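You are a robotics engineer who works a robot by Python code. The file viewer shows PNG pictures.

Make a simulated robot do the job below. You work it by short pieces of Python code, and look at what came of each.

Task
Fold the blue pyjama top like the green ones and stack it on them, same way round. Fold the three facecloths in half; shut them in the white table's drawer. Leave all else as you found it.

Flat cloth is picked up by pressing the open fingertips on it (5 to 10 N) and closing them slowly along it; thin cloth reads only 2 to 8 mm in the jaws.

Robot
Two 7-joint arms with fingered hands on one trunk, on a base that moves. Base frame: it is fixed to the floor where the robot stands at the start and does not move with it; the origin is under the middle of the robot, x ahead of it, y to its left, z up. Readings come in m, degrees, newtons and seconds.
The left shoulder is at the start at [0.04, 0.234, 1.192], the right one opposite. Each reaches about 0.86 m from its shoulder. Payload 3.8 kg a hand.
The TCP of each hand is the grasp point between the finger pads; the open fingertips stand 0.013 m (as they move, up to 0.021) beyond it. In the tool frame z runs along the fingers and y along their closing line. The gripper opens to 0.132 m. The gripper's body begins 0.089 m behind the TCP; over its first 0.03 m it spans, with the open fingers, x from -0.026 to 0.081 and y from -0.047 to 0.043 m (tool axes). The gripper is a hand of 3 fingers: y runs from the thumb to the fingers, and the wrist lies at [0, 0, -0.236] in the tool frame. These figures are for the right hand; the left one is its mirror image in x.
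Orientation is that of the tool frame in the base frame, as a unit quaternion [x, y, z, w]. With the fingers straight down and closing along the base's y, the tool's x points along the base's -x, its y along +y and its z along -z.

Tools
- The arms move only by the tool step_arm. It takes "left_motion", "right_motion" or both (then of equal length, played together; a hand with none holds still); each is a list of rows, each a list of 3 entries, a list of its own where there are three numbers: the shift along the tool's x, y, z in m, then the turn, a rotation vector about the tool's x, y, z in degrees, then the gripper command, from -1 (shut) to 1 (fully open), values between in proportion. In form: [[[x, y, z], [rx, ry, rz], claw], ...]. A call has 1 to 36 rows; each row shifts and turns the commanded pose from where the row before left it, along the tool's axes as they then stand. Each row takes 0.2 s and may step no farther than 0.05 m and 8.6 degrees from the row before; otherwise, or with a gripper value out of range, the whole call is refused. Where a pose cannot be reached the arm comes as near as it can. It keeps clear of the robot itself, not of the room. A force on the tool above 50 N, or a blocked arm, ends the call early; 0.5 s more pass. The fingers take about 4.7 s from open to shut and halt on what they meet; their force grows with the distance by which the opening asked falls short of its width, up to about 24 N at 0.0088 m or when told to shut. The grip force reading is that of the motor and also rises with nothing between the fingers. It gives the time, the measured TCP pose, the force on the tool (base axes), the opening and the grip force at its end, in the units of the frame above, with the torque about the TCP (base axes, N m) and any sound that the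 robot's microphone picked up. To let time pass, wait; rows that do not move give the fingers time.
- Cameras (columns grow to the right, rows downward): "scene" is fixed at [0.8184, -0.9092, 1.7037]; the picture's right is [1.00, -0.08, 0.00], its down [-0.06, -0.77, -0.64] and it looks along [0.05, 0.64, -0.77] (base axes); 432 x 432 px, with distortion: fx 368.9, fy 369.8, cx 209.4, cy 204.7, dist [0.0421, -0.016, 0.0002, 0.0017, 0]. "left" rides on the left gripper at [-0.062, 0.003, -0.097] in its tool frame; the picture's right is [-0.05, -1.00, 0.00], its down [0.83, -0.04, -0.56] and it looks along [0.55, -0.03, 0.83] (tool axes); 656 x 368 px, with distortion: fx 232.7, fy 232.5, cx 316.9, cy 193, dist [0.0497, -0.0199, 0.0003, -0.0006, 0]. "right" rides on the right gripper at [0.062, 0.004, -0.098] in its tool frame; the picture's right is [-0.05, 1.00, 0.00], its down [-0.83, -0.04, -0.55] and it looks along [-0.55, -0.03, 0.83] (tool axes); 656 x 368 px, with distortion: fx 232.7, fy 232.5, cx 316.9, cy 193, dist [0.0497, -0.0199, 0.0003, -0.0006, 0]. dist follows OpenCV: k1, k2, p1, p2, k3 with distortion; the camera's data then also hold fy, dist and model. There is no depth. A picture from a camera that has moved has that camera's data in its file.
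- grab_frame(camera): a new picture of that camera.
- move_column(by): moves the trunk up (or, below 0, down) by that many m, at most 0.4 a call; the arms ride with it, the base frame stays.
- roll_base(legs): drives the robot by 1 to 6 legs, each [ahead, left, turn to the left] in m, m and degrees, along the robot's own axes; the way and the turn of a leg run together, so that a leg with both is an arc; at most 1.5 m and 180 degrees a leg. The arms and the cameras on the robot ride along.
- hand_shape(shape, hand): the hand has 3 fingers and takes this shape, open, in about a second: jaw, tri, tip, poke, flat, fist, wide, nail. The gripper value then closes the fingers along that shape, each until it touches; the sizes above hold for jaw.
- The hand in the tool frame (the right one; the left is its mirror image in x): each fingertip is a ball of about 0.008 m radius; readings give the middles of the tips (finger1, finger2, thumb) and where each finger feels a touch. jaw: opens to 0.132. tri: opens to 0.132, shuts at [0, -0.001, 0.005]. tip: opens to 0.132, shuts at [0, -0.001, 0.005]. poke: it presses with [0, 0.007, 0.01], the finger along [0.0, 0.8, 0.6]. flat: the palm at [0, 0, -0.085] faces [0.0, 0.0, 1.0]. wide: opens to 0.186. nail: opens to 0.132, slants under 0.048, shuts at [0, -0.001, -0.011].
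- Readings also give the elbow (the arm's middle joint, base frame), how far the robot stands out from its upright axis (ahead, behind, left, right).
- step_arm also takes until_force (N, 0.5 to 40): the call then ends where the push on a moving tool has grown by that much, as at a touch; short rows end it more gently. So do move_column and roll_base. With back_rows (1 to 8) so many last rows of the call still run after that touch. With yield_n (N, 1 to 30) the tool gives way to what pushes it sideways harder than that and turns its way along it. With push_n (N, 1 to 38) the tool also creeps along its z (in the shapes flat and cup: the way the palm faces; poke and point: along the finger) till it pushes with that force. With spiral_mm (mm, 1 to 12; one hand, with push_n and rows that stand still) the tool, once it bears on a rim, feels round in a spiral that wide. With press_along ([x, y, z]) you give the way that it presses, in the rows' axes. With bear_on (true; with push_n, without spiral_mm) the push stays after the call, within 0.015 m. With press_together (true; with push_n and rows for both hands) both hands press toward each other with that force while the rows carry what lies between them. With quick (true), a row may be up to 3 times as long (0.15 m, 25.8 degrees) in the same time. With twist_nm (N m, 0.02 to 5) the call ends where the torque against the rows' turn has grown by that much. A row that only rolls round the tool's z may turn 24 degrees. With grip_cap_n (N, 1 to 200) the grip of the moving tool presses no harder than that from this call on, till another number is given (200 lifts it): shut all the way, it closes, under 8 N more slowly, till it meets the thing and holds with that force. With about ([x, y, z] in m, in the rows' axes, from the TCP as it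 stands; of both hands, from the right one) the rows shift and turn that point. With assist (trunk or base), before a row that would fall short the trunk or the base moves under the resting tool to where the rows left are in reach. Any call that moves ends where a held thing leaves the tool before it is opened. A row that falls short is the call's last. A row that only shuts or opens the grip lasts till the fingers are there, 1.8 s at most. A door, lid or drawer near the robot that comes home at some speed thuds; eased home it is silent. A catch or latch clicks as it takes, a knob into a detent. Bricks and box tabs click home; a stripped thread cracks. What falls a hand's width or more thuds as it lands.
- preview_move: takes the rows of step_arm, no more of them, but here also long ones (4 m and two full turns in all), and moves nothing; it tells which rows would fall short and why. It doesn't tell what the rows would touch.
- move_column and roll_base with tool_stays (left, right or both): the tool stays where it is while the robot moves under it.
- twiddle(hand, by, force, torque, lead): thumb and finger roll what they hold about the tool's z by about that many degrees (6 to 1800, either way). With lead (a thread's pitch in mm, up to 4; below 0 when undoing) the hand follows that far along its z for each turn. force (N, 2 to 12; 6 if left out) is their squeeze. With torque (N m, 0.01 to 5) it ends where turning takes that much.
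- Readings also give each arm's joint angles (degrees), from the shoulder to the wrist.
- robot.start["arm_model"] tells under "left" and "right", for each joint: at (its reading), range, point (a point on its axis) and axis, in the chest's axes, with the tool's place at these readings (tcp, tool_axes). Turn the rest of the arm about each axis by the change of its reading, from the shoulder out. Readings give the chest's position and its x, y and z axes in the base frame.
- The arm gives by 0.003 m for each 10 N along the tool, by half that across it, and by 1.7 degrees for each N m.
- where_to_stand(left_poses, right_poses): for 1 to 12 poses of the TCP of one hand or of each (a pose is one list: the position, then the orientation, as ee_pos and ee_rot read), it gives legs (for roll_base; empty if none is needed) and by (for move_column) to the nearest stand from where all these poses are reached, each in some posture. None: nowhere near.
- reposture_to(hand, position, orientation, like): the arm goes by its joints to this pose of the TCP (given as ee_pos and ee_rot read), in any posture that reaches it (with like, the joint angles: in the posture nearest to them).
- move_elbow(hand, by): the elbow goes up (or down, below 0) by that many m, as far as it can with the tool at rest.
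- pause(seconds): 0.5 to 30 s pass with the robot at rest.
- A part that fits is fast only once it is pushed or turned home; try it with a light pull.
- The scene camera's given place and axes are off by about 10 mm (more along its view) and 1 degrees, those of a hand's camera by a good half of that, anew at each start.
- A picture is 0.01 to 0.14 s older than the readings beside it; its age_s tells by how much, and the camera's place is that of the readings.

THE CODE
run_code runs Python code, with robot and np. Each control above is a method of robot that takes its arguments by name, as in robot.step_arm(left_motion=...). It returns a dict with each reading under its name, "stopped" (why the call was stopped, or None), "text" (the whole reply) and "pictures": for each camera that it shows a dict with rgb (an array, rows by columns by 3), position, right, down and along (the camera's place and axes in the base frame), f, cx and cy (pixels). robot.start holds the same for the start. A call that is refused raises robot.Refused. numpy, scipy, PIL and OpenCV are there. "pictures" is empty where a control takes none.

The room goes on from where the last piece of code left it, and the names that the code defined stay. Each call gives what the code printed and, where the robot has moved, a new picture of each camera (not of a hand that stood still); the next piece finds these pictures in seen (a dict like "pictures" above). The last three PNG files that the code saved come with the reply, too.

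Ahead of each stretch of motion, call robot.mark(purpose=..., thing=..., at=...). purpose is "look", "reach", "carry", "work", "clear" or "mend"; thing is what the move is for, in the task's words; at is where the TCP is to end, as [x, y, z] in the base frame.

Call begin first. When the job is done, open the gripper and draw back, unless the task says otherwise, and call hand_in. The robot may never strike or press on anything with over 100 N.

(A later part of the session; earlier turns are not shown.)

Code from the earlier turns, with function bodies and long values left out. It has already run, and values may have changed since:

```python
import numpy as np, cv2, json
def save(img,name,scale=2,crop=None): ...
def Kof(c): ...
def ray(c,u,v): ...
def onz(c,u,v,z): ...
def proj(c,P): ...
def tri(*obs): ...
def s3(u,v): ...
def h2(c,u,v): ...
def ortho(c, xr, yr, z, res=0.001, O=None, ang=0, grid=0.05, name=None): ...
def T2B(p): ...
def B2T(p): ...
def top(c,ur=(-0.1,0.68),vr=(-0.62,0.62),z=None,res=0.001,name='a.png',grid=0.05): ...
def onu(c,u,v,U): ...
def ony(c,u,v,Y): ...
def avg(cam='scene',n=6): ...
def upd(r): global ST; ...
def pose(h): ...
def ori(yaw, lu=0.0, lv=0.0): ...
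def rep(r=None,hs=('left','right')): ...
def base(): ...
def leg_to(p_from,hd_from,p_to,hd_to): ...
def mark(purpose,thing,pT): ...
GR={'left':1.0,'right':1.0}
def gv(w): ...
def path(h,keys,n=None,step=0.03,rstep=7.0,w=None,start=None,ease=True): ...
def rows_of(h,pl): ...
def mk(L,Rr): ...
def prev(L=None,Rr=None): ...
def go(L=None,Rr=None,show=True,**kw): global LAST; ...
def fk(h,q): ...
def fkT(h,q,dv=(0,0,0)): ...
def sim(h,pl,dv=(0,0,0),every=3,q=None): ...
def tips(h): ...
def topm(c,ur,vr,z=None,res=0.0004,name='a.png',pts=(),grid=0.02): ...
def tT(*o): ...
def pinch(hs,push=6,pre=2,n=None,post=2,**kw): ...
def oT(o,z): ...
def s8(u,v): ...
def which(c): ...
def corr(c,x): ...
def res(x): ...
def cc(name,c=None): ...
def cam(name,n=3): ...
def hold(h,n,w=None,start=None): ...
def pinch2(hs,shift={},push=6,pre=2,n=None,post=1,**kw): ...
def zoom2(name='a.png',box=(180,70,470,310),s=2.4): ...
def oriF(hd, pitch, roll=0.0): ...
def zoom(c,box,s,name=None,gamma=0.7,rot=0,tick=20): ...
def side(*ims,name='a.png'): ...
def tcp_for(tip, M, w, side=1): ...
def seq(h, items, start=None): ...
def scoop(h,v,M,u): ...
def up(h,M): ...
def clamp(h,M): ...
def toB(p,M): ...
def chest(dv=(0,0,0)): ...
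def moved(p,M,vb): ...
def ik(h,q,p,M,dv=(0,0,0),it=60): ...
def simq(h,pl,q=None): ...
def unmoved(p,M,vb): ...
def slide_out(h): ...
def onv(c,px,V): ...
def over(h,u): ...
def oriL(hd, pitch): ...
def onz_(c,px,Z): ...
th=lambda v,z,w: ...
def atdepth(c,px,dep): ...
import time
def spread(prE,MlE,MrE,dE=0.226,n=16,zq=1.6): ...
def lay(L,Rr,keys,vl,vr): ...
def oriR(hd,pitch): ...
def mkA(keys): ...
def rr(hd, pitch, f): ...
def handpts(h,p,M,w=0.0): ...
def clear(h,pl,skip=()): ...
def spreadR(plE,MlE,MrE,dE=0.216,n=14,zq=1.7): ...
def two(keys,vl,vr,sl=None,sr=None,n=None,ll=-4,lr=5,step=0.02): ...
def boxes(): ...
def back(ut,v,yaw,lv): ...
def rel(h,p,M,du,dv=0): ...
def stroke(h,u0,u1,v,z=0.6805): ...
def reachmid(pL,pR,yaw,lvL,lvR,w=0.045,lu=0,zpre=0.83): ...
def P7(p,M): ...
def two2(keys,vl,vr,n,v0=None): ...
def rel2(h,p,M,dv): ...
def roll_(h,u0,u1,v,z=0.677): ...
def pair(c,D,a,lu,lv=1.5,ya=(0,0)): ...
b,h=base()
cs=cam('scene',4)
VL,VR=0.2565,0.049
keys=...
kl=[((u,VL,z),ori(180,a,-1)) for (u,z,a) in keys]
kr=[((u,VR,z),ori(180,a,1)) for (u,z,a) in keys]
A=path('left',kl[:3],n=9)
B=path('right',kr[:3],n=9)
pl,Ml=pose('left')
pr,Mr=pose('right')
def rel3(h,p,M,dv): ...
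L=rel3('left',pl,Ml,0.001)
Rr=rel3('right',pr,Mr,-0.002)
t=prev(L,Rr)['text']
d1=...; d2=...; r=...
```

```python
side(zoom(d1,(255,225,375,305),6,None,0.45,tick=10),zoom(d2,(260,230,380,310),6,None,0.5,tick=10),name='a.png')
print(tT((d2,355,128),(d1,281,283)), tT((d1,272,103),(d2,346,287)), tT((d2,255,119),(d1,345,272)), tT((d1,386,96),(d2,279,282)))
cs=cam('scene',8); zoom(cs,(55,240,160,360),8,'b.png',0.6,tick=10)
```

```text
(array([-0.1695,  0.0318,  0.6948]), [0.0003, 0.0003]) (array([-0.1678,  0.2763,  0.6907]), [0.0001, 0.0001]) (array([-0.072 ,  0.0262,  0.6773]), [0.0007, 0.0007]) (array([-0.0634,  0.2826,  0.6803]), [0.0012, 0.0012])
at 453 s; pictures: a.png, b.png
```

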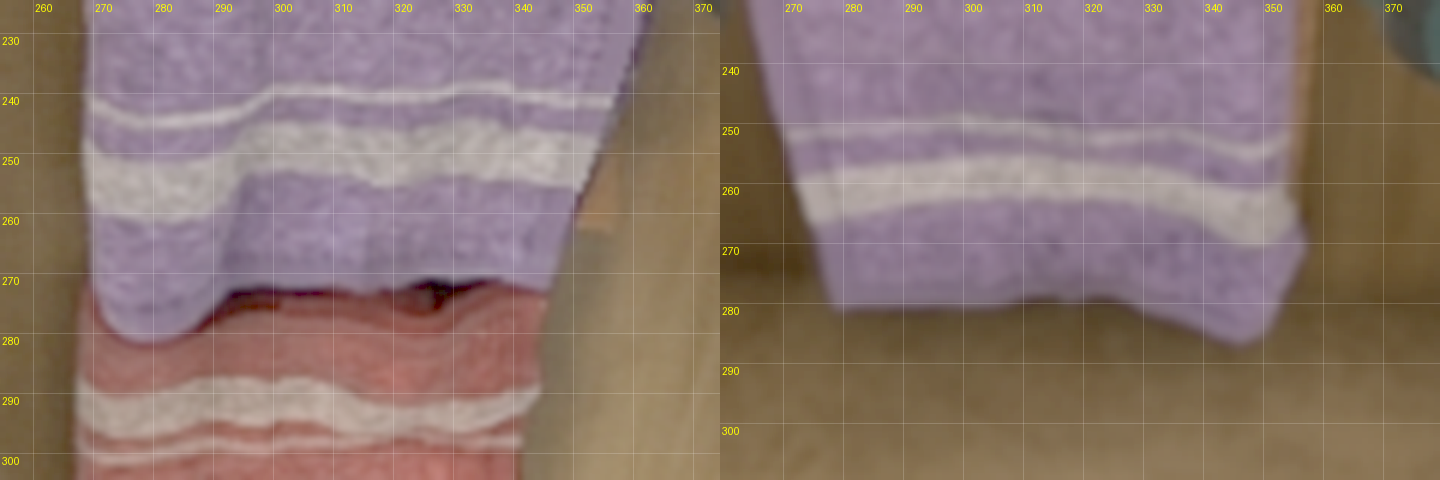

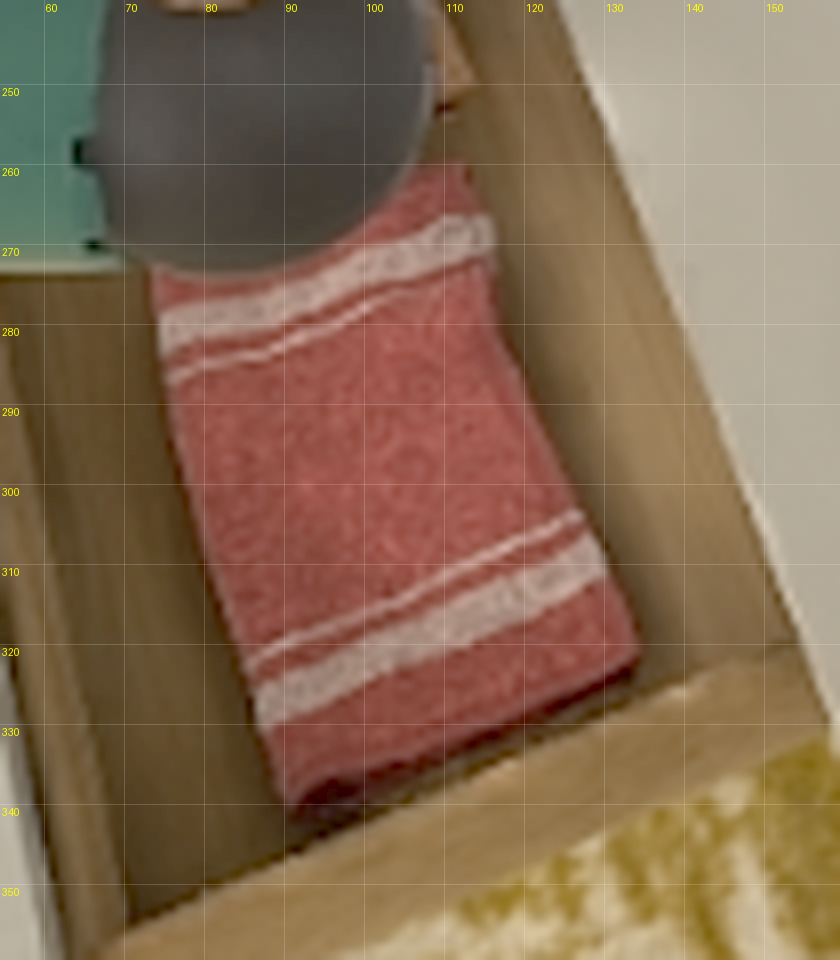

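```python
def pat(h,u,v,z):
    p,M=pose(h); Ms=ori(180,0,0)
    return seq(h,[((0.5*(p[0]+u),0.5*(p[1]+v),0.765),ori(180,2,0),0.018,3),((u,v,0.715),Ms,0.006,3),((u,v,z),Ms,0.006,4),((u,v,z),Ms,0.006,2),((u,v,0.715),Ms,0.006,2)])
L=pat('left',-0.163,0.25,0.681); Rr=pat('right',-0.163,0.056,0.681)
YC=-72
Lb=path('left',[((-0.15,0.225,0.765),ori(190,2,-2)),((-0.11,0.10,0.775),ori(235,2,-6)),((-0.082,-0.012,0.73),ori(YC,0,-4))],start=L[-1],n=18,w=0.04)
Rb=path('right',[((-0.152,0.02,0.765),ori(180,2,0)),((-0.135,-0.12,0.775),ori(180,2,0)),((-0.128,-0.218,0.72),ori(180,0,0))],start=Rr[-1],n=18,w=0.055)
Lc=seq('left',[((-0.076,-0.015,0.668),ori(YC,0,-2),None,2),((-0.13,-0.045,0.74),None,None,2)],start=Lb[-1]); Rc=seq('right',[((-0.128,-0.218,0.672),None,None,2),((-0.128,-0.218,0.672),None,None,2)],start=Rb[-1])
t=prev(L+Lb+Lc,Rr+Rb+Rc)['text']; print(t[:400]); print(clear('left',L+Lb+Lc),clear('right',Rr+Rb+Rc)); sim('left',L+Lb+Lc,every=5)
```

```text
preview: every row is in reach
left fingertips at the last pose, as now bent (base frame): [[0.501, -0.328, 0.736], [0.52, -0.313, 0.736], [0.481, -0.284, 0.735]]
right fingertips at the last pose, as now bent (base frame): [[0.543, -0.482, 0.666], [0.535, -0.46, 0.666], [0.583, -0.454, 0.667]]
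every row is in reach
left fingertips at the last pose, as now bent (base frame): [[0.501, -0.328, 0.736], [0.52, -0.313, 0.736], [0.481, -0.284, 0.735]]
right fingertips at the last pose, as now bent (base frame): [[0.543, -0.482, 0.666], [0.535, -0.46, 0.666], [0.583, -0.454, 0.667]]
{'front': (0.031, 11, 6), 'top': (0.017, 33, 9), 'lside': (0.035, 11, 4), 'rside': (0.179, 35, 7), 'floor': (0.002, 33, 2)} {'front': (0.031, 11, 6), 'top': (0.041, 32, 8), 'lside': (0.217, 11, 9), 'rside': (0.033, 35, 6), 'floor': (0.007, 33, 0)}
0 [-0.14  0.27  0.79] err 0.000 elb [-0.17  0.56  1.06] wr [-0.16  0.26  1.03] [ 74.  63. -71. 140.  65. -87. -86.]
5 [-0.16  0.25  0.72] err 0.000 elb [-0.18  0.54  1.  ] wr [-0.16  0.25  0.95] [ 67.  56. -78. 131.  55. -83. -88.]
10 [-0.16  0.25  0.68] err 0.000 elb [-0.18  0.54  0.99] wr [-0.16  0.25  0.92] [ 64.  54. -80. 127.  51. -80. -89.]
15 [-0.15  0.24  0.75] err 0.000 elb [-0.17  0.54  1.02] wr [-0.16  0.24  0.99] [ 70.  55. -73. 134.  60. -87. -80.]
20 [-0.12  0.15  0.77] err 0.000 elb [-0.13  0.46  0.98] wr [-0.13  0.16  1.01] [ 73.  40. -66. 124.  62. -93. -47.]
25 [-0.1   0.06  0.77] err 0.000 elb [-0.13  0.37  0.96] wr [-0.11  0.08  1.  ] [ 74.  23. -63. 108.  57. -97. -17.]
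30 [-0.08 -0.01  0.73] err 0.000 elb [-0.14  0.3   0.93] wr [-0.08  0.01  0.97] [ 72.   9. -61.  88.  50. -97.   8.]
35 [-0.13 -0.04  0.74] err 0.000 elb [-0.16  0.26  0.93] wr [-0.13 -0.04  0.98] [  73.    1.  -63.   87.   48. -101.   17.]
at 453 s; pictures: scene
```

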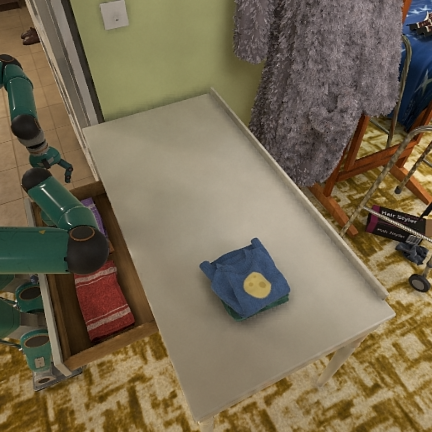

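```python
mark('work','purple facecloth',(-0.163,0.153,0.681))
r=go(L,Rr,show=False)
mark('mend','red facecloth',(-0.082,-0.012,0.73))
r=go(Lb,Rb)
time.sleep(0.4)
d1=cam('left',8); d2=cam('right',8)
top(d1,(-0.17,-0.02),(-0.11,0.07),z=0.66,res=0.0002,name='a.png',grid=0.01)
zoom(d1,(200,20,480,220),4,'b.png',0.5)
```

```text
stopped: None t 460.0 
left p [-0.083  -0.012   0.7303] z [-0.   -0.07 -1.  ] yawY -72 w 0.0389 gf 0.1 F [ 0.5  0.  -0.4] elb [-0.146  0.295  0.932] q [72.3, 8.0, -60.6, 86.8, 49.8, -96.3, 10.0]
right p [-0.1277 -0.2186  0.7187] z [-0.    0.01 -1.  ] yawY 180 w 0.0545 gf 0.1 F [-0.2  0.2  0.5] elb [-0.253 -0.422  1.137] q [77.3, 86.9, -95.0, 126.1, -113.1, 54.5, 64.7]
["left joints allow a turn about the tool's z of: [190.0, -180.0]", "right joints allow a turn about the tool's z of: [110.0, -240.0]"]
at 460 s; pictures: scene, right, left, a.png, b.png
```

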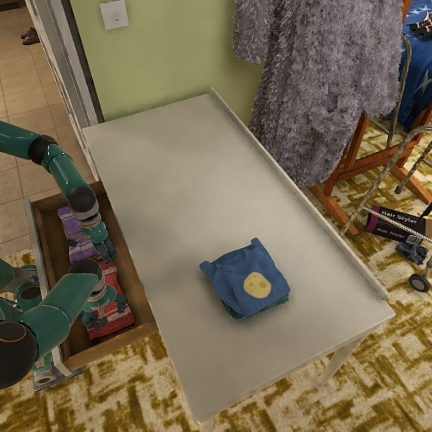

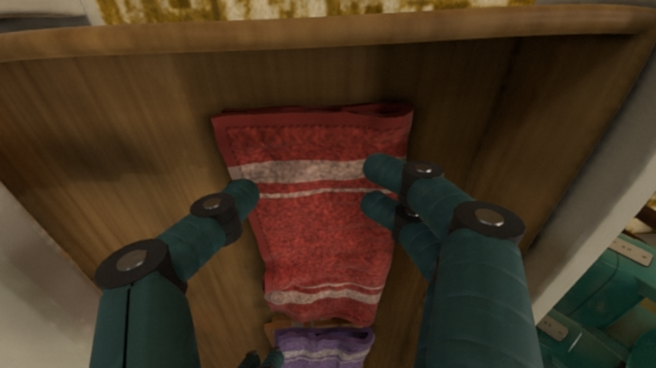

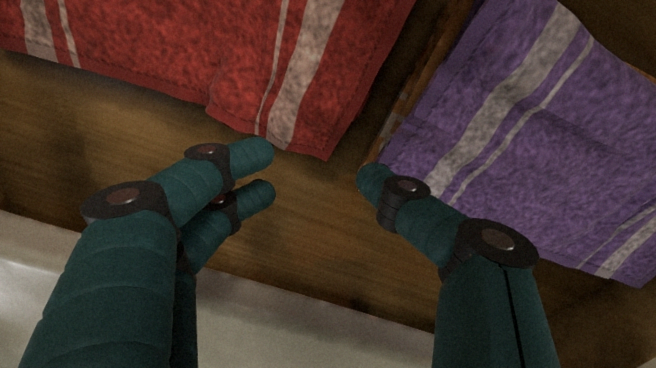

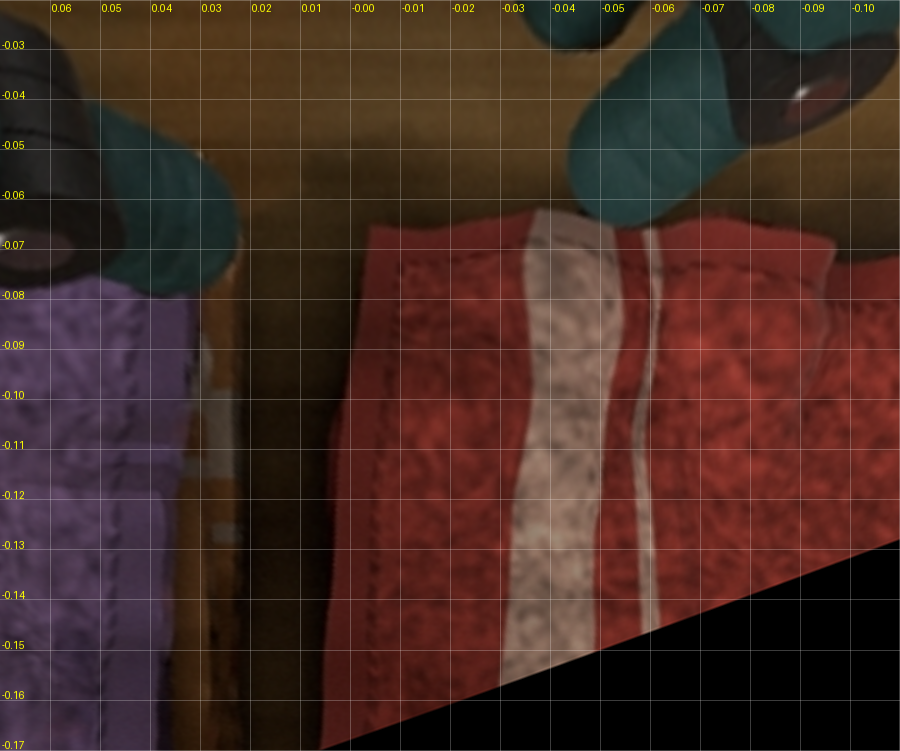

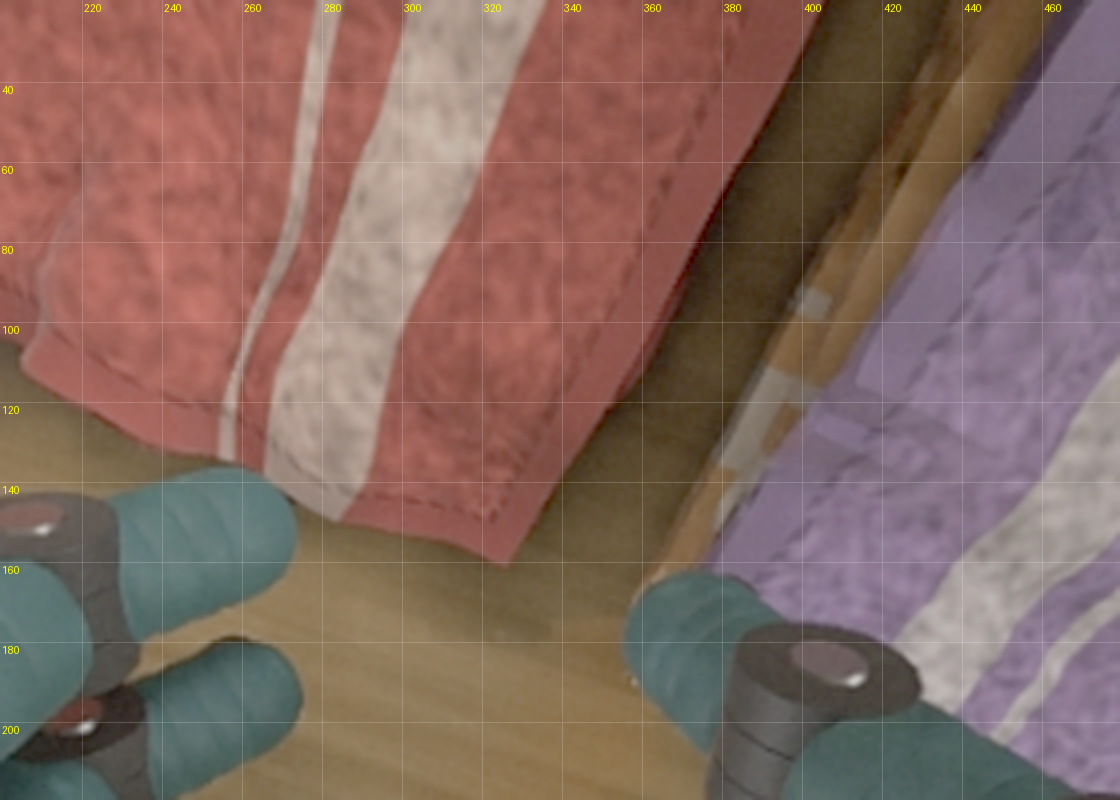

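```python
Mc=ori(-80,0,-2)
L=seq('left',[((-0.0745,-0.031,0.692),Mc,0.029,3),((-0.0738,-0.0326,0.674),Mc,0.028,3)])
Rr=seq('right',[((-0.127,-0.216,0.69),None,None,3),((-0.127,-0.216,0.675),None,None,3)])
t=prev(L,Rr)['text']; print(t[:100]); print(clear('left',L))
r=go(L,Rr)
p,M=pose('left'); g0=GR['left']; d=0.010*M[:,1]*[1,1,0]; n=6
L=[(p,M,g0)]*4+[(p+d*(i+1)/n,M,g0+(-1-g0)*(i+1)/n) for i in range(n)]+[(p+d,M,-1)]
r=go(L,hold('right',len(L)),push_n=4.5)
d1=cam('left',5); zoom(d1,(200,20,480,240),4,'b.png',0.5)
```

```text
preview: every row is in reach
left fingertips at the last pose, as now bent (base frame): [[0.549, -0.302, 0.67], [0.569, -0.29, 0.669], [0.53, -0.247, 0.669]]
right fingertips at the last pose, as now bent (base frame): [[0.53, -0.485, 0.67], [0.521, -0.462, 0.67], [0.592, -0.449, 0.671]]
every row is in reach
left fingertips at the last pose, as now bent (base frame): [[0.549, -0.302, 0
{'front': (0.104, 5, 12), 'top': (0.017, 5, 9), 'lside': (0.263, 0, 8), 'rside': (0.178, 5, 7), 'floor': (0.008, 5, 2)}
stopped: None t 461.5 
left p [-0.0737 -0.033   0.6742] z [ 0.   -0.04 -1.  ] yawY -80 w 0.0281 gf 0.0 F [0.3 0.5 0.1] elb [-0.156  0.263  0.93 ] q [73.0, 2.3, -65.2, 71.7, 48.2, -87.9, -1.6]
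right p [-0.1275 -0.2153  0.6748] z [-0.  0. -1.] yawY 180 w 0.0545 gf 0.0 F [-0.2  0.1  1.2] elb [-0.239 -0.413  1.106] q [72.6, 81.3, -95.4, 120.8, -118.3, 51.8, 66.9]
["left joints allow a turn about the tool's z of: [180.0, -190.0]", "right joints allow a turn about the tool's z of: [110.0, -260.0]"]
stopped: None t 464.2 
left p [-0.0716 -0.0424  0.6667] z [ 0.   -0.04 -1.  ] yawY -80 w 0.0107 gf 24.0 F [0.6 1.7 5.5] elb [-0.16   0.25   0.931] q [73.4, 0.1, -65.4, 67.5, 47.9, -86.2, -2.9]
right p [-0.1276 -0.2149  0.6719] z [-0.  0. -1.] yawY 180 w 0.0545 gf 0.1 F [ 0.1 -0.8  4.8] elb [-0.239 -0.412  1.103] q [72.3, 80.9, -95.4, 120.2, -118.4, 51.7, 66.8]
["left joints allow a turn about the tool's z of: [180.0, -180.0]", "right joints allow a turn about the tool's z of: [110.0, -260.0]"]
at 464 s; pictures: scene, right, left, b.png
```

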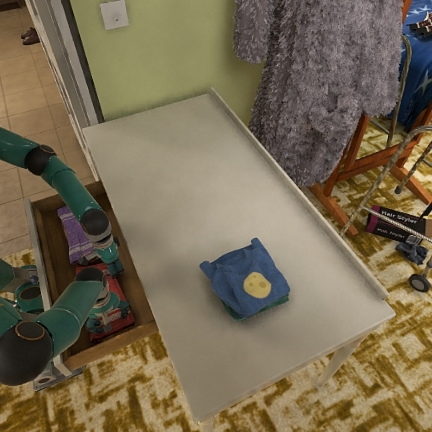

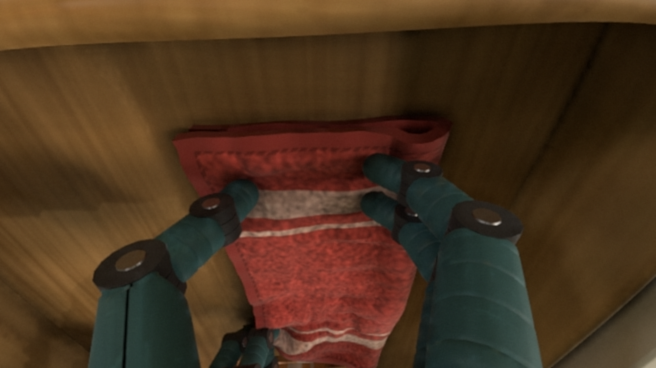

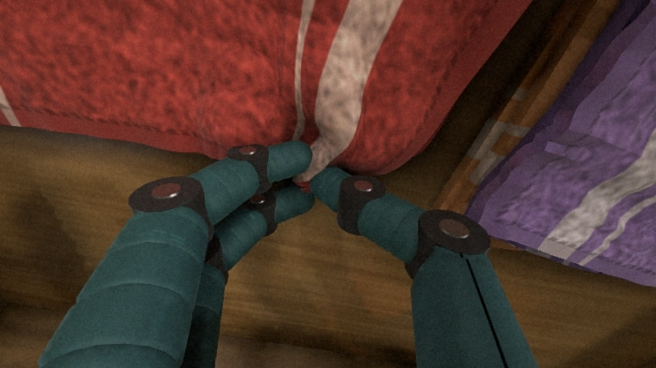

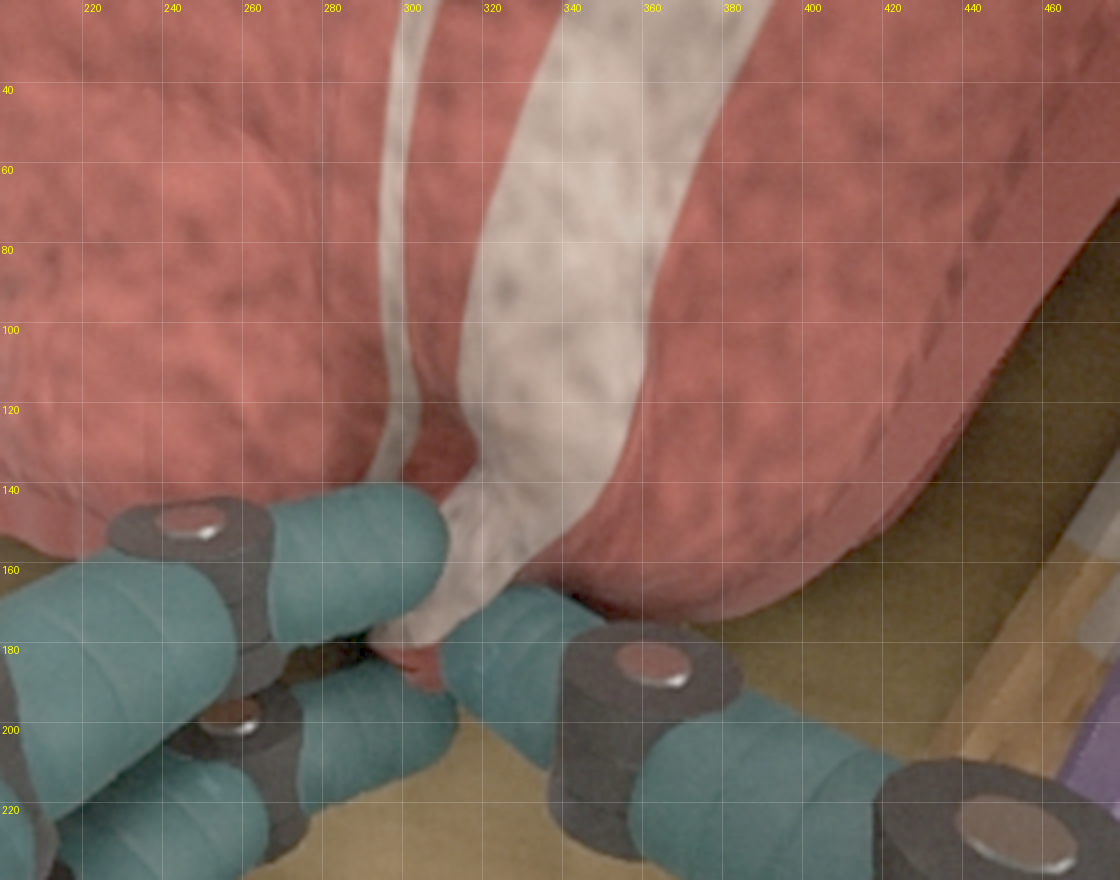

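```python
L=path('left',[((-0.075,-0.045,0.69),Mc),((-0.095,-0.052,0.72),ori(-84,2,-2)),((-0.135,-0.062,0.742),ori(-90,4,-2))],n=8)
t=prev(L,None)['text']; print(t[:100])
r=go(L,None)
time.sleep(0.4)
d1=cam('left',5); d2=cam('right',5)
zoom(d2,(170,180,440,368),4,'b.png',0.5); zoom(d1,(130,0,500,250),3,'a.png',0.5)
```

```text
preview: every row is in reach
left fingertips at the last pose, as now bent (base frame): [[0.489, -0.334, 0.737], [0.512, -0.325, 0.738], [0.495, -0.316, 0.74]]
every row is in reach
left fingertips at the last pose, as now bent (base frame): [[0.489, -0.334, 0
stopped: None t 466.3 
left p [-0.1351 -0.0627  0.7405] z [ 0.07 -0.04 -1.  ] yawY -90 w 0.0084 gf 24.3 F [ 0.8 -0.1 -0.2] elb [-0.154  0.243  0.942] q [76.1, -0.6, -67.3, 86.3, 47.3, -98.2, 3.4]
["left joints allow a turn about the tool's z of: [190.0, -140.0]"]
at 466 s; pictures: scene, left, b.png, a.png
```

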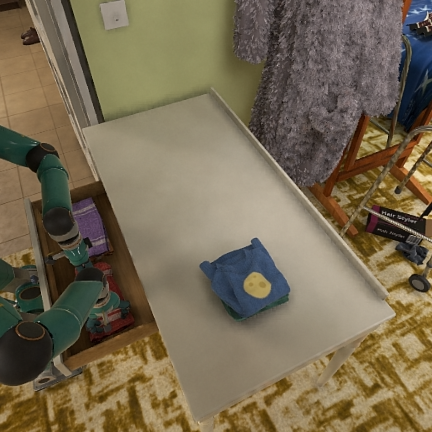

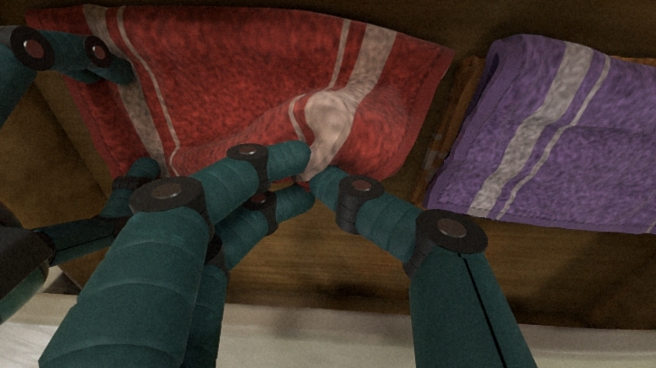

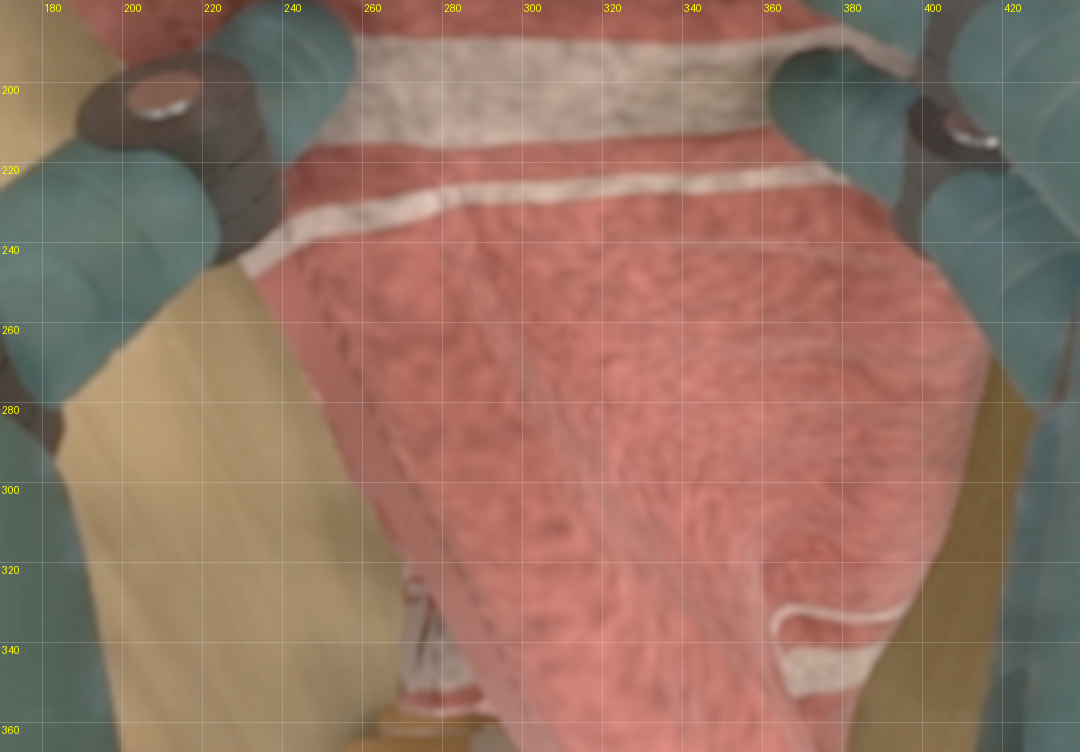

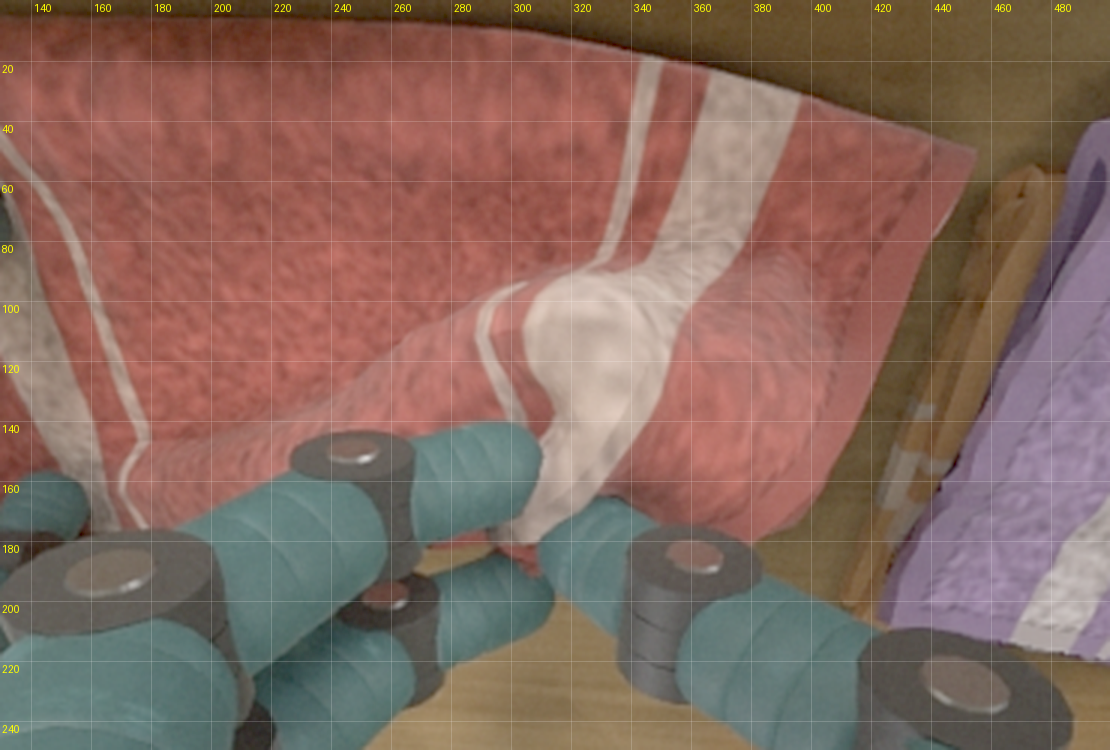

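```python
print('bottom edge',oT((d2,270,322),0.657),oT((d2,270,357),0.657),'fold left corner',oT((d1,455,50),0.662))
L=path('left',[((-0.172,-0.078,0.756),ori(-96,4,-2))],n=4)
L+=path('left',[((-0.172,-0.064,0.732),ori(-94,0,-2)),((-0.145,-0.052,0.705),ori(-90,0,-2)),((-0.104,-0.044,0.682),ori(-86,0,-2))],start=L[-1],n=9)
t=prev(L,None)['text']; print(t[:100]); print(clear('left',L))
if 'every row' in t:
    r=go(L,None)
    time.sleep(0.4)
    d1=cam('left',5); d2=cam('right',5); cs=cam('scene',5)
    zoom(d2,(170,100,460,368),3.5,'b.png',0.5); zoom(d1,(60,0,520,250),2.6,'a.png',0.5)
```

```text
bottom edge [-0.0813 -0.0632  0.657 ] [-0.0715  0.0052  0.657 ] fold left corner [-0.1837  0.0139  0.662 ]
preview: every row is in reach
left fingertips at the last pose, as now bent (base frame): [[0.513, -0.307, 0.678], [0.534, -0.294, 0.679], [0.518, -0.287, 0.681]]
every row is in reach
left fingertips at the last pose, as now bent (base frame): [[0.513, -0.307, 0
{'front': (0.06, 6, 4), 'top': (0.048, 12, 9), 'lside': (0.293, 12, 8), 'rside': (0.166, 3, 6), 'floor': (0.017, 12, 2)}
stopped: None t 469.4 
left p [-0.1036 -0.0441  0.6821] z [ 0.   -0.03 -1.  ] yawY -86 w 0.0078 gf 24.6 F [ 0.7  0.1 -0.3] elb [-0.16   0.257  0.928] q [72.6, 1.0, -67.2, 75.9, 47.6, -90.2, -3.1]
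["left joints allow a turn about the tool's z of: [180.0, -160.0]"]
at 469 s; pictures: scene, left, b.png, a.png
```

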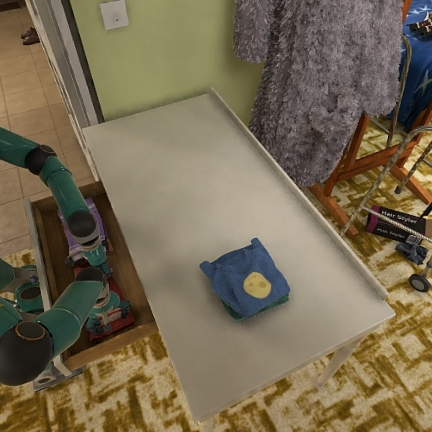

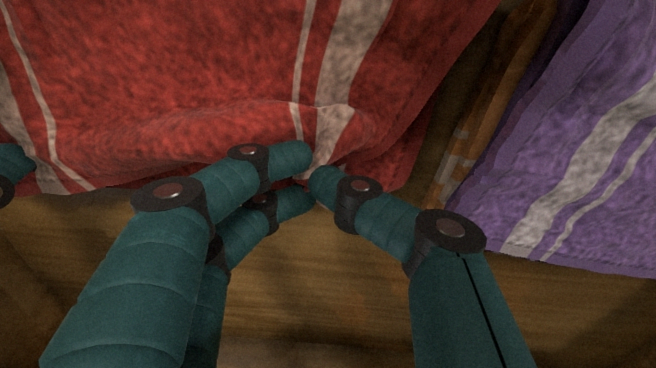

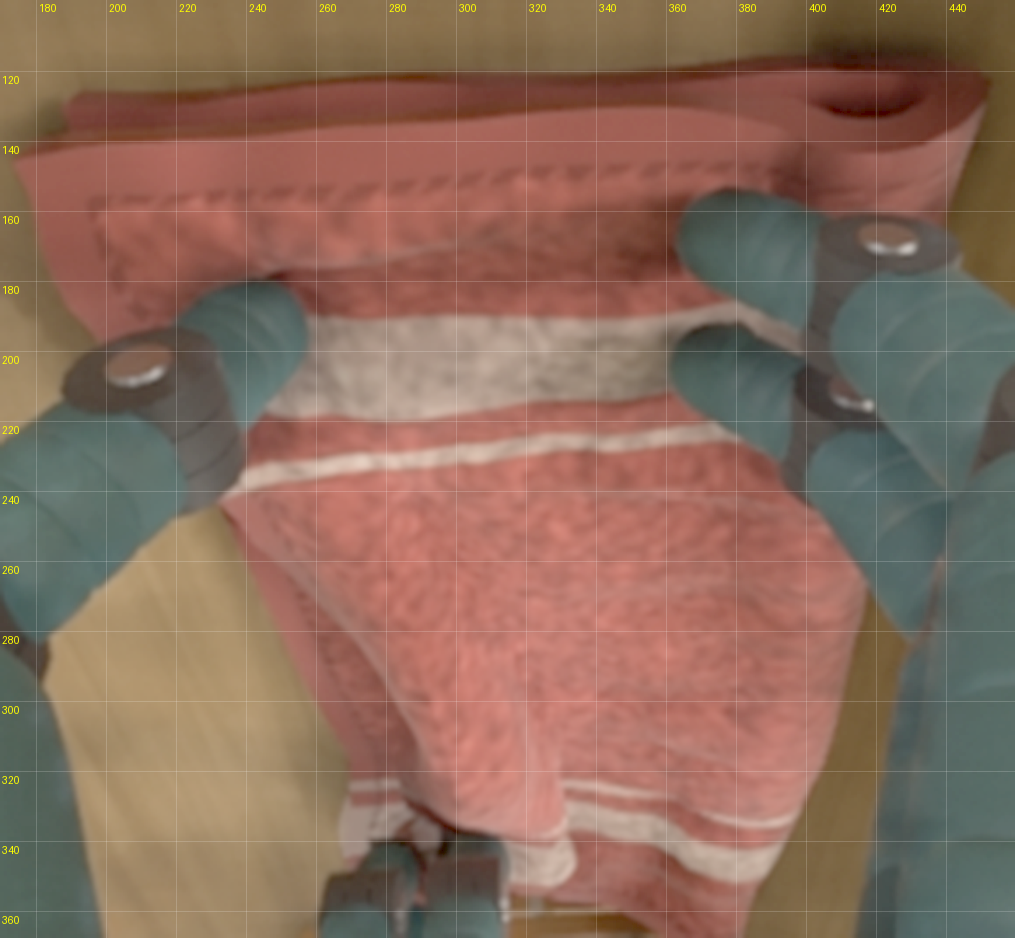

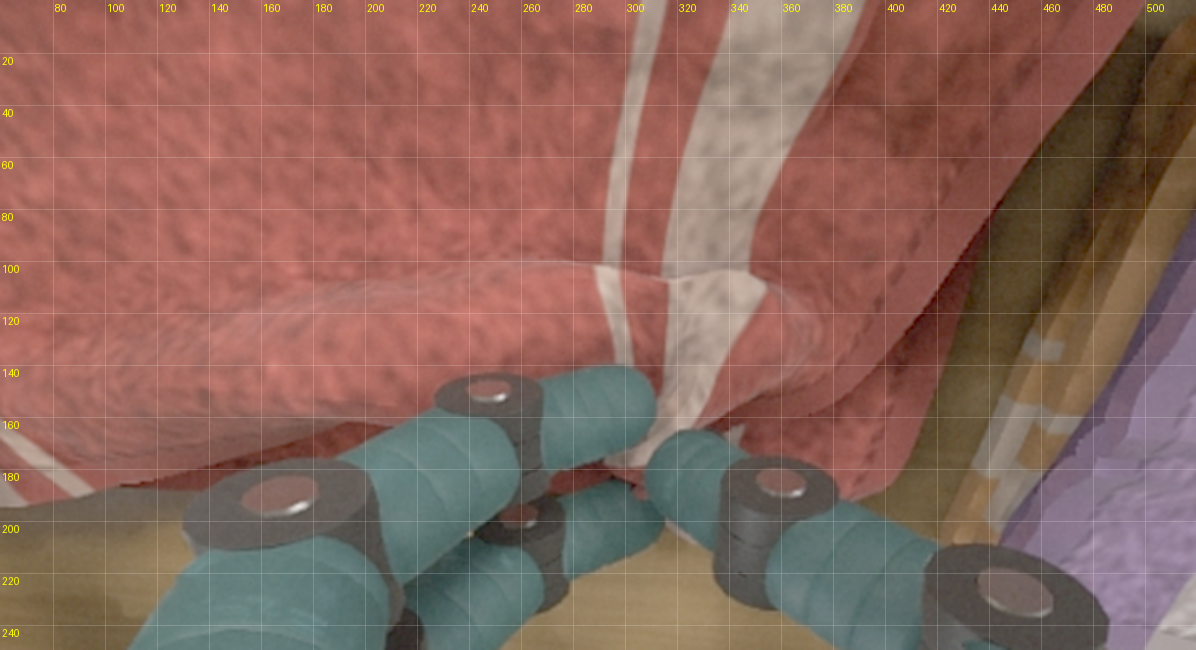

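```python
for px in [(402,187),(385,192),(325,207),(120,187),(430,120)]: print(px,oT((d1,*px),0.657))
print(oT((d2,268,330),0.657),oT((d2,270,320),0.657))
topm(d1,(-0.16,-0.03),(-0.2,0.06),0.657,0.0003,'a.png',[pose('left')[0]*[1,1,0]+[0,0,0.657]])
```

```text
(402, 187) [-0.0925  0.0058  0.657 ]
(385, 192) [-0.0877 -0.0031  0.657 ]
(325, 207) [-0.0718 -0.0377  0.657 ]
(120, 187) [-0.0716 -0.1633  0.657 ]
(430, 120) [-0.1324  0.0072  0.657 ]
[-0.0777 -0.0498  0.657 ] [-0.082  -0.0667  0.657 ]
at 469 s; pictures: a.png
```

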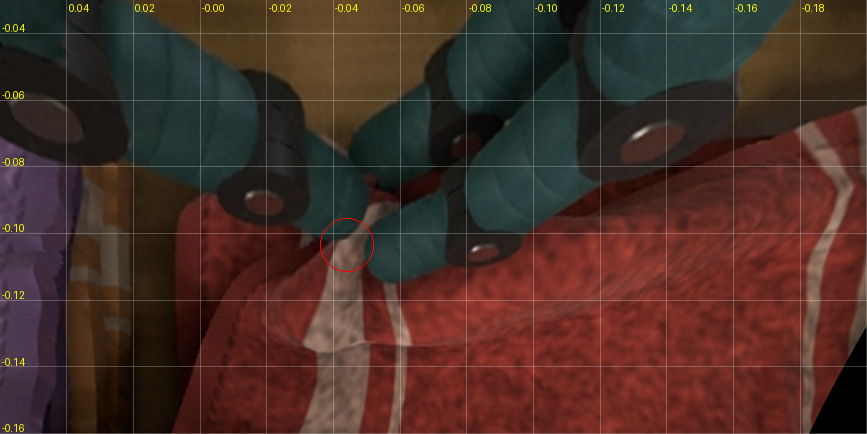

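```python
Mc=ori(-86,0,-1)
q=np.array([-0.085,-0.0415,0.6725])
L=seq('left',[(q+[-0.002,0,0.006],Mc,0.0,3),(q,Mc,0.0,2),(q+[0,0.010,0],Mc,0.03,6),(q+[0.002,0.008,0.016],Mc,0.036,2),(q+[0.008,0.0,0.03],ori(-90,0,0),0.048,3)])
t=prev(L,None)['text']; print(t[:100]); print(clear('left',L))
r=go(L,None)
time.sleep(0.4)
d1=cam('left',6); d2=cam('right',6)
zoom(d2,(170,200,460,368),4,'b.png',0.5); zoom(d1,(100,0,480,220),3,'a.png',0.5)
```

```text
preview: every row is in reach
left fingertips at the last pose, as now bent (base frame): [[0.536, -0.294, 0.698], [0.557, -0.283, 0.699], [0.542, -0.276, 0.702]]
every row is in reach
left fingertips at the last pose, as now bent (base frame): [[0.536, -0.294, 0
{'front': (0.084, 0, 12), 'top': (0.027, 10, 9), 'lside': (0.273, 10, 8), 'rside': (0.168, 15, 6), 'floor': (0.007, 4, 2)}
stopped: None t 473.1 
left p [-0.0775 -0.0408  0.7023] z [ 0.   -0.01 -1.  ] yawY -90 w 0.0464 gf 0.1 F [ 0.9 -0.  -0.1] elb [-0.148  0.252  0.945] q [76.4, 1.1, -65.0, 72.6, 50.5, -92.0, -9.0]
["left joints allow a turn about the tool's z of: [170.0, -190.0]"]
at 473 s; pictures: scene, left, b.png, a.png
```

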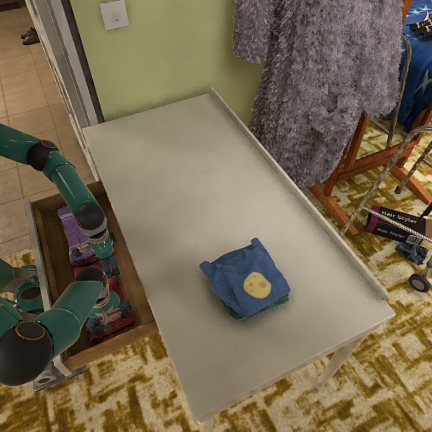

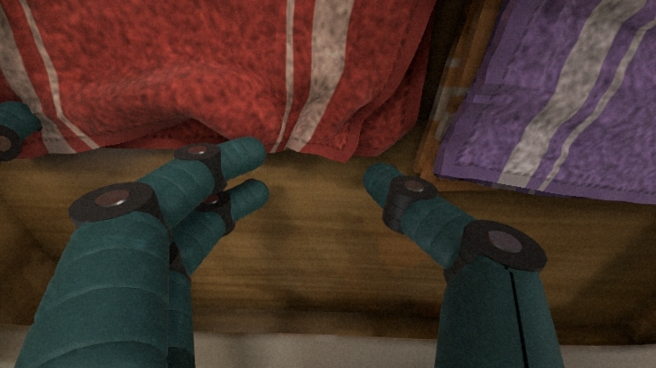

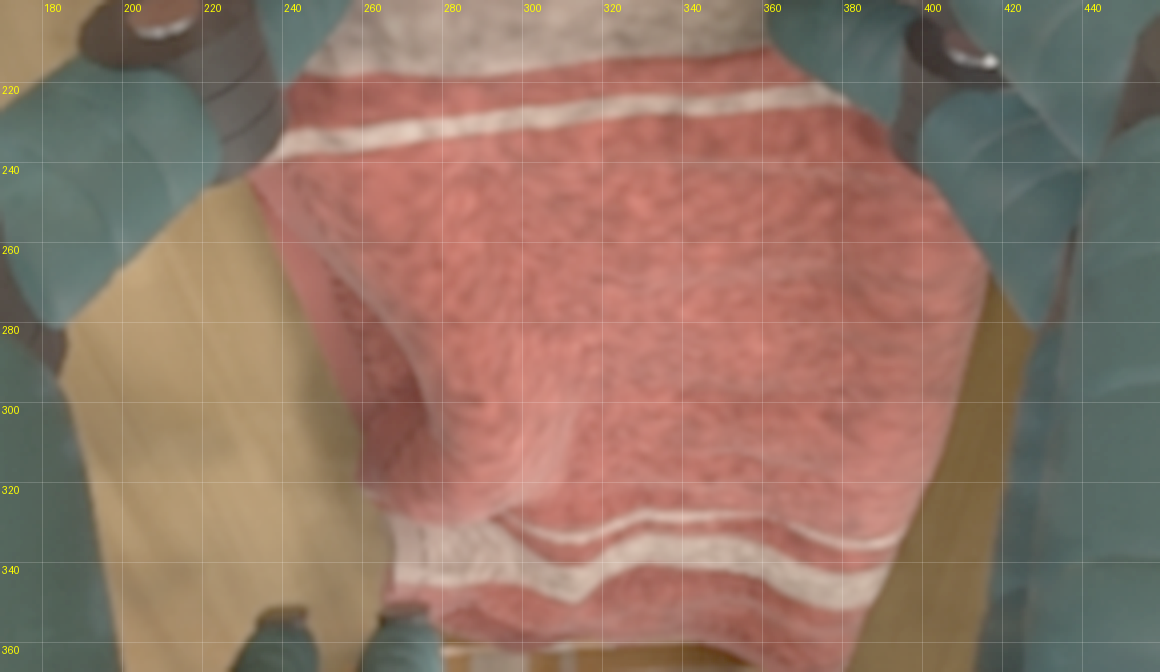

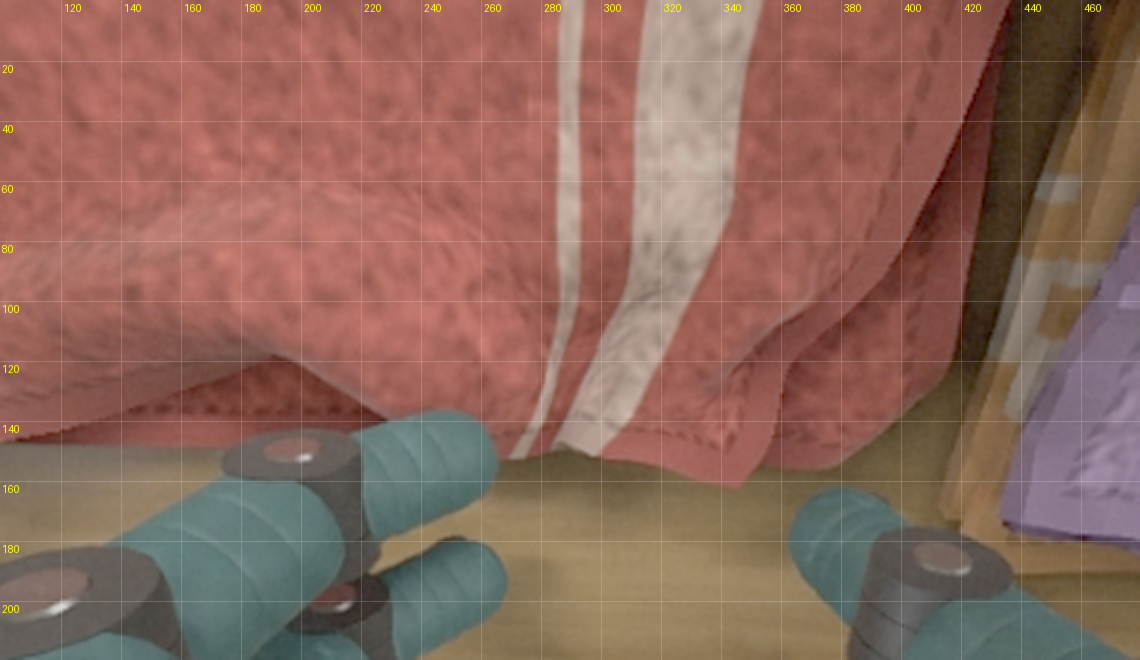

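```python
print('top corner',oT((d1,347,162),0.663),'cut',oT((d1,380,155),0.657),oT((d1,415,125),0.657),'hump',oT((d1,190,118),0.68))
us=-0.089
L=path('left',[((-0.085,-0.09,0.712),ori(-90,0,-14)),((us,-0.14,0.692),ori(-90,0,-21))],n=7,w=0.004)
L+=seq('left',[((us,-0.142,0.6765),ori(-90,0,-21),None,3),((us,-0.10,0.675),ori(-90,0,-10),None,4),((us,-0.06,0.6735),ori(-90,0,0),None,4),((us,-0.006,0.6745),ori(-90,0,8),None,6),((us,-0.004,0.70),ori(-90,0,6),None,2),((-0.10,-0.015,0.755),ori(-90,0,0),0.02,4)],start=L[-1])
t=prev(L,None)['text']; print(t[:300]); print(clear('left',L))
pr,Mr=pose('right'); PR,rR=handpts('right',pr,Mr,0.055)
print(min((np.linalg.norm(handpts('left',p,M,0.004)[0][:,None]-PR[None],axis=2)-handpts('left',p,M,0.004)[1][:,None]-rR[None]).min() for p,M,g in L))
```

```text
top corner [-0.0706 -0.0228  0.663 ] cut [-0.0737 -0.0011  0.657 ] [-0.0939  0.0157  0.657 ] hump [-0.0985 -0.1054  0.68  ]
preview: every row is in reach
left fingertips at the last pose, as now bent (base frame): [[0.514, -0.299, 0.75], [0.536, -0.29, 0.749], [0.502, -0.234, 0.751]]
every row is in reach
left fingertips at the last pose, as now bent (base frame): [[0.514, -0.299, 0.75], [0.536, -0.29, 0.749], [0.502, -0.234, 0.751]]
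{'front': (0.087, 9, 12), 'top': (0.03, 9, 9), 'lside': (0.262, 25, 8), 'rside': (0.099, 9, 6), 'floor': (0.008, 9, 2)}
0.0034472506369850747
at 473 s; pictures: scene
```

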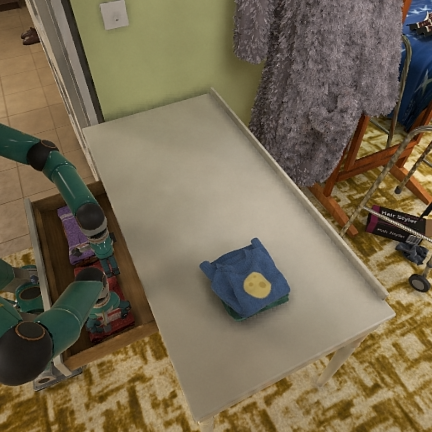

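```python
L=path('left',[((-0.084,-0.088,0.712),ori(-90,0,-15)),((us,-0.131,0.698),ori(-90,0,-23))],n=7,w=0.004)
L+=seq('left',[((us,-0.133,0.677),ori(-90,0,-23),None,3),((us,-0.095,0.675),ori(-90,0,-11),None,4),((us,-0.058,0.6735),ori(-90,0,0),None,4),((us,-0.004,0.6745),ori(-90,0,8),None,6),((us,-0.002,0.70),ori(-90,0,6),None,2),((-0.10,-0.015,0.755),ori(-90,0,0),0.02,4)],start=L[-1])
t=prev(L,None)['text']; print(t[:100])
cc=min((np.linalg.norm(handpts('left',p,M,0.004)[0][:,None]-PR[None],axis=2)-handpts('left',p,M,0.004)[1][:,None]-rR[None]).min() for p,M,g in L); print(cc)
if 'every row' in t and cc>0.01:
    mark('mend','red facecloth',(us,-0.004,0.6745))
    r=go(L,None)
    time.sleep(0.4)
    d1=cam('left',6); d2=cam('right',6)
    zoom(d2,(170,200,460,368),4,'b.png',0.5); top(d1,(-0.22,-0.03),(-0.22,0.08),z=0.661,res=0.0003,name='a.png',grid=0.02)
```

```text
preview: every row is in reach
left fingertips at the last pose, as now bent (base frame): [[0.514, -0.299, 0.75], [0.536, -0.29, 0.749], [0.502, -0.234, 0.751]]
every row is in reach
left fingertips at the last pose, as now bent (base frame): [[0.514, -0.299, 0
0.010915441925513011
stopped: None t 479.6 
left p [-0.1003 -0.0147  0.7553] z [ 0.    0.01 -1.  ] yawY -90 w 0.0183 gf 0.1 F [ 0.3 -0.  -0.2] elb [-0.136  0.279  0.951] q [76.8, 6.4, -62.8, 88.2, 53.4, -101.3, -2.3]
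["left joints allow a turn about the tool's z of: [180.0, -190.0]"]
Traceback (most recent call last):
  File "code185", line 9, in <module>
    d1=cam('left',6); d2=cam('right',6)
  File "code22", line 2, in cam
    def cam(name,n=3): return cc(name,avg(name,n))
                              ~~^^^^^^^^^^^^^^^^^^
TypeError: 'numpy.float64' object is not callable
at 480 s; pictures: scene, left
```

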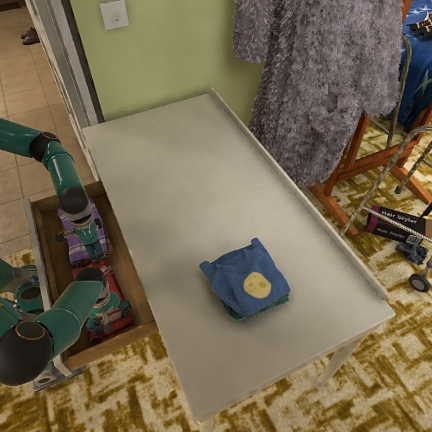

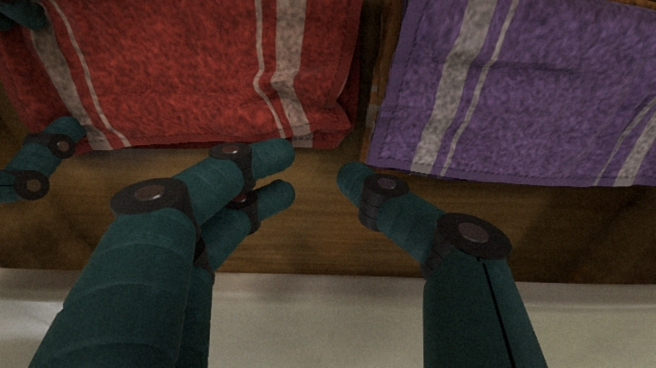

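```python
import linecache, ast
found=None
for k in sorted([k for k in linecache.cache if k.startswith('code')],key=lambda s:int(s[4:]) if s[4:].isdigit() else 0):
    src=''.join(linecache.getlines(k))
    if 'def cc(' in src and 'linecache' not in src:
        for node in ast.parse(src).body:
            if isinstance(node,ast.FunctionDef) and node.name=='cc': found=(k,ast.get_source_segment(src,node))
print(found)
exec(found[1],globals())
d1=cam('left',6); d2=cam('right',6)
zoom(d2,(170,200,460,368),4,'b.png',0.5); top(d1,(-0.22,-0.03),(-0.22,0.08),z=0.661,res=0.0003,name='a.png',grid=0.02)
zoom(d1,(220,20,420,180),5,'c.png',0.5)
```

```text
('code15', 'def cc(name,c=None): return corr(seen[name] if c is None else c,CAM[name])')
at 480 s; pictures: b.png, a.png, c.png
```

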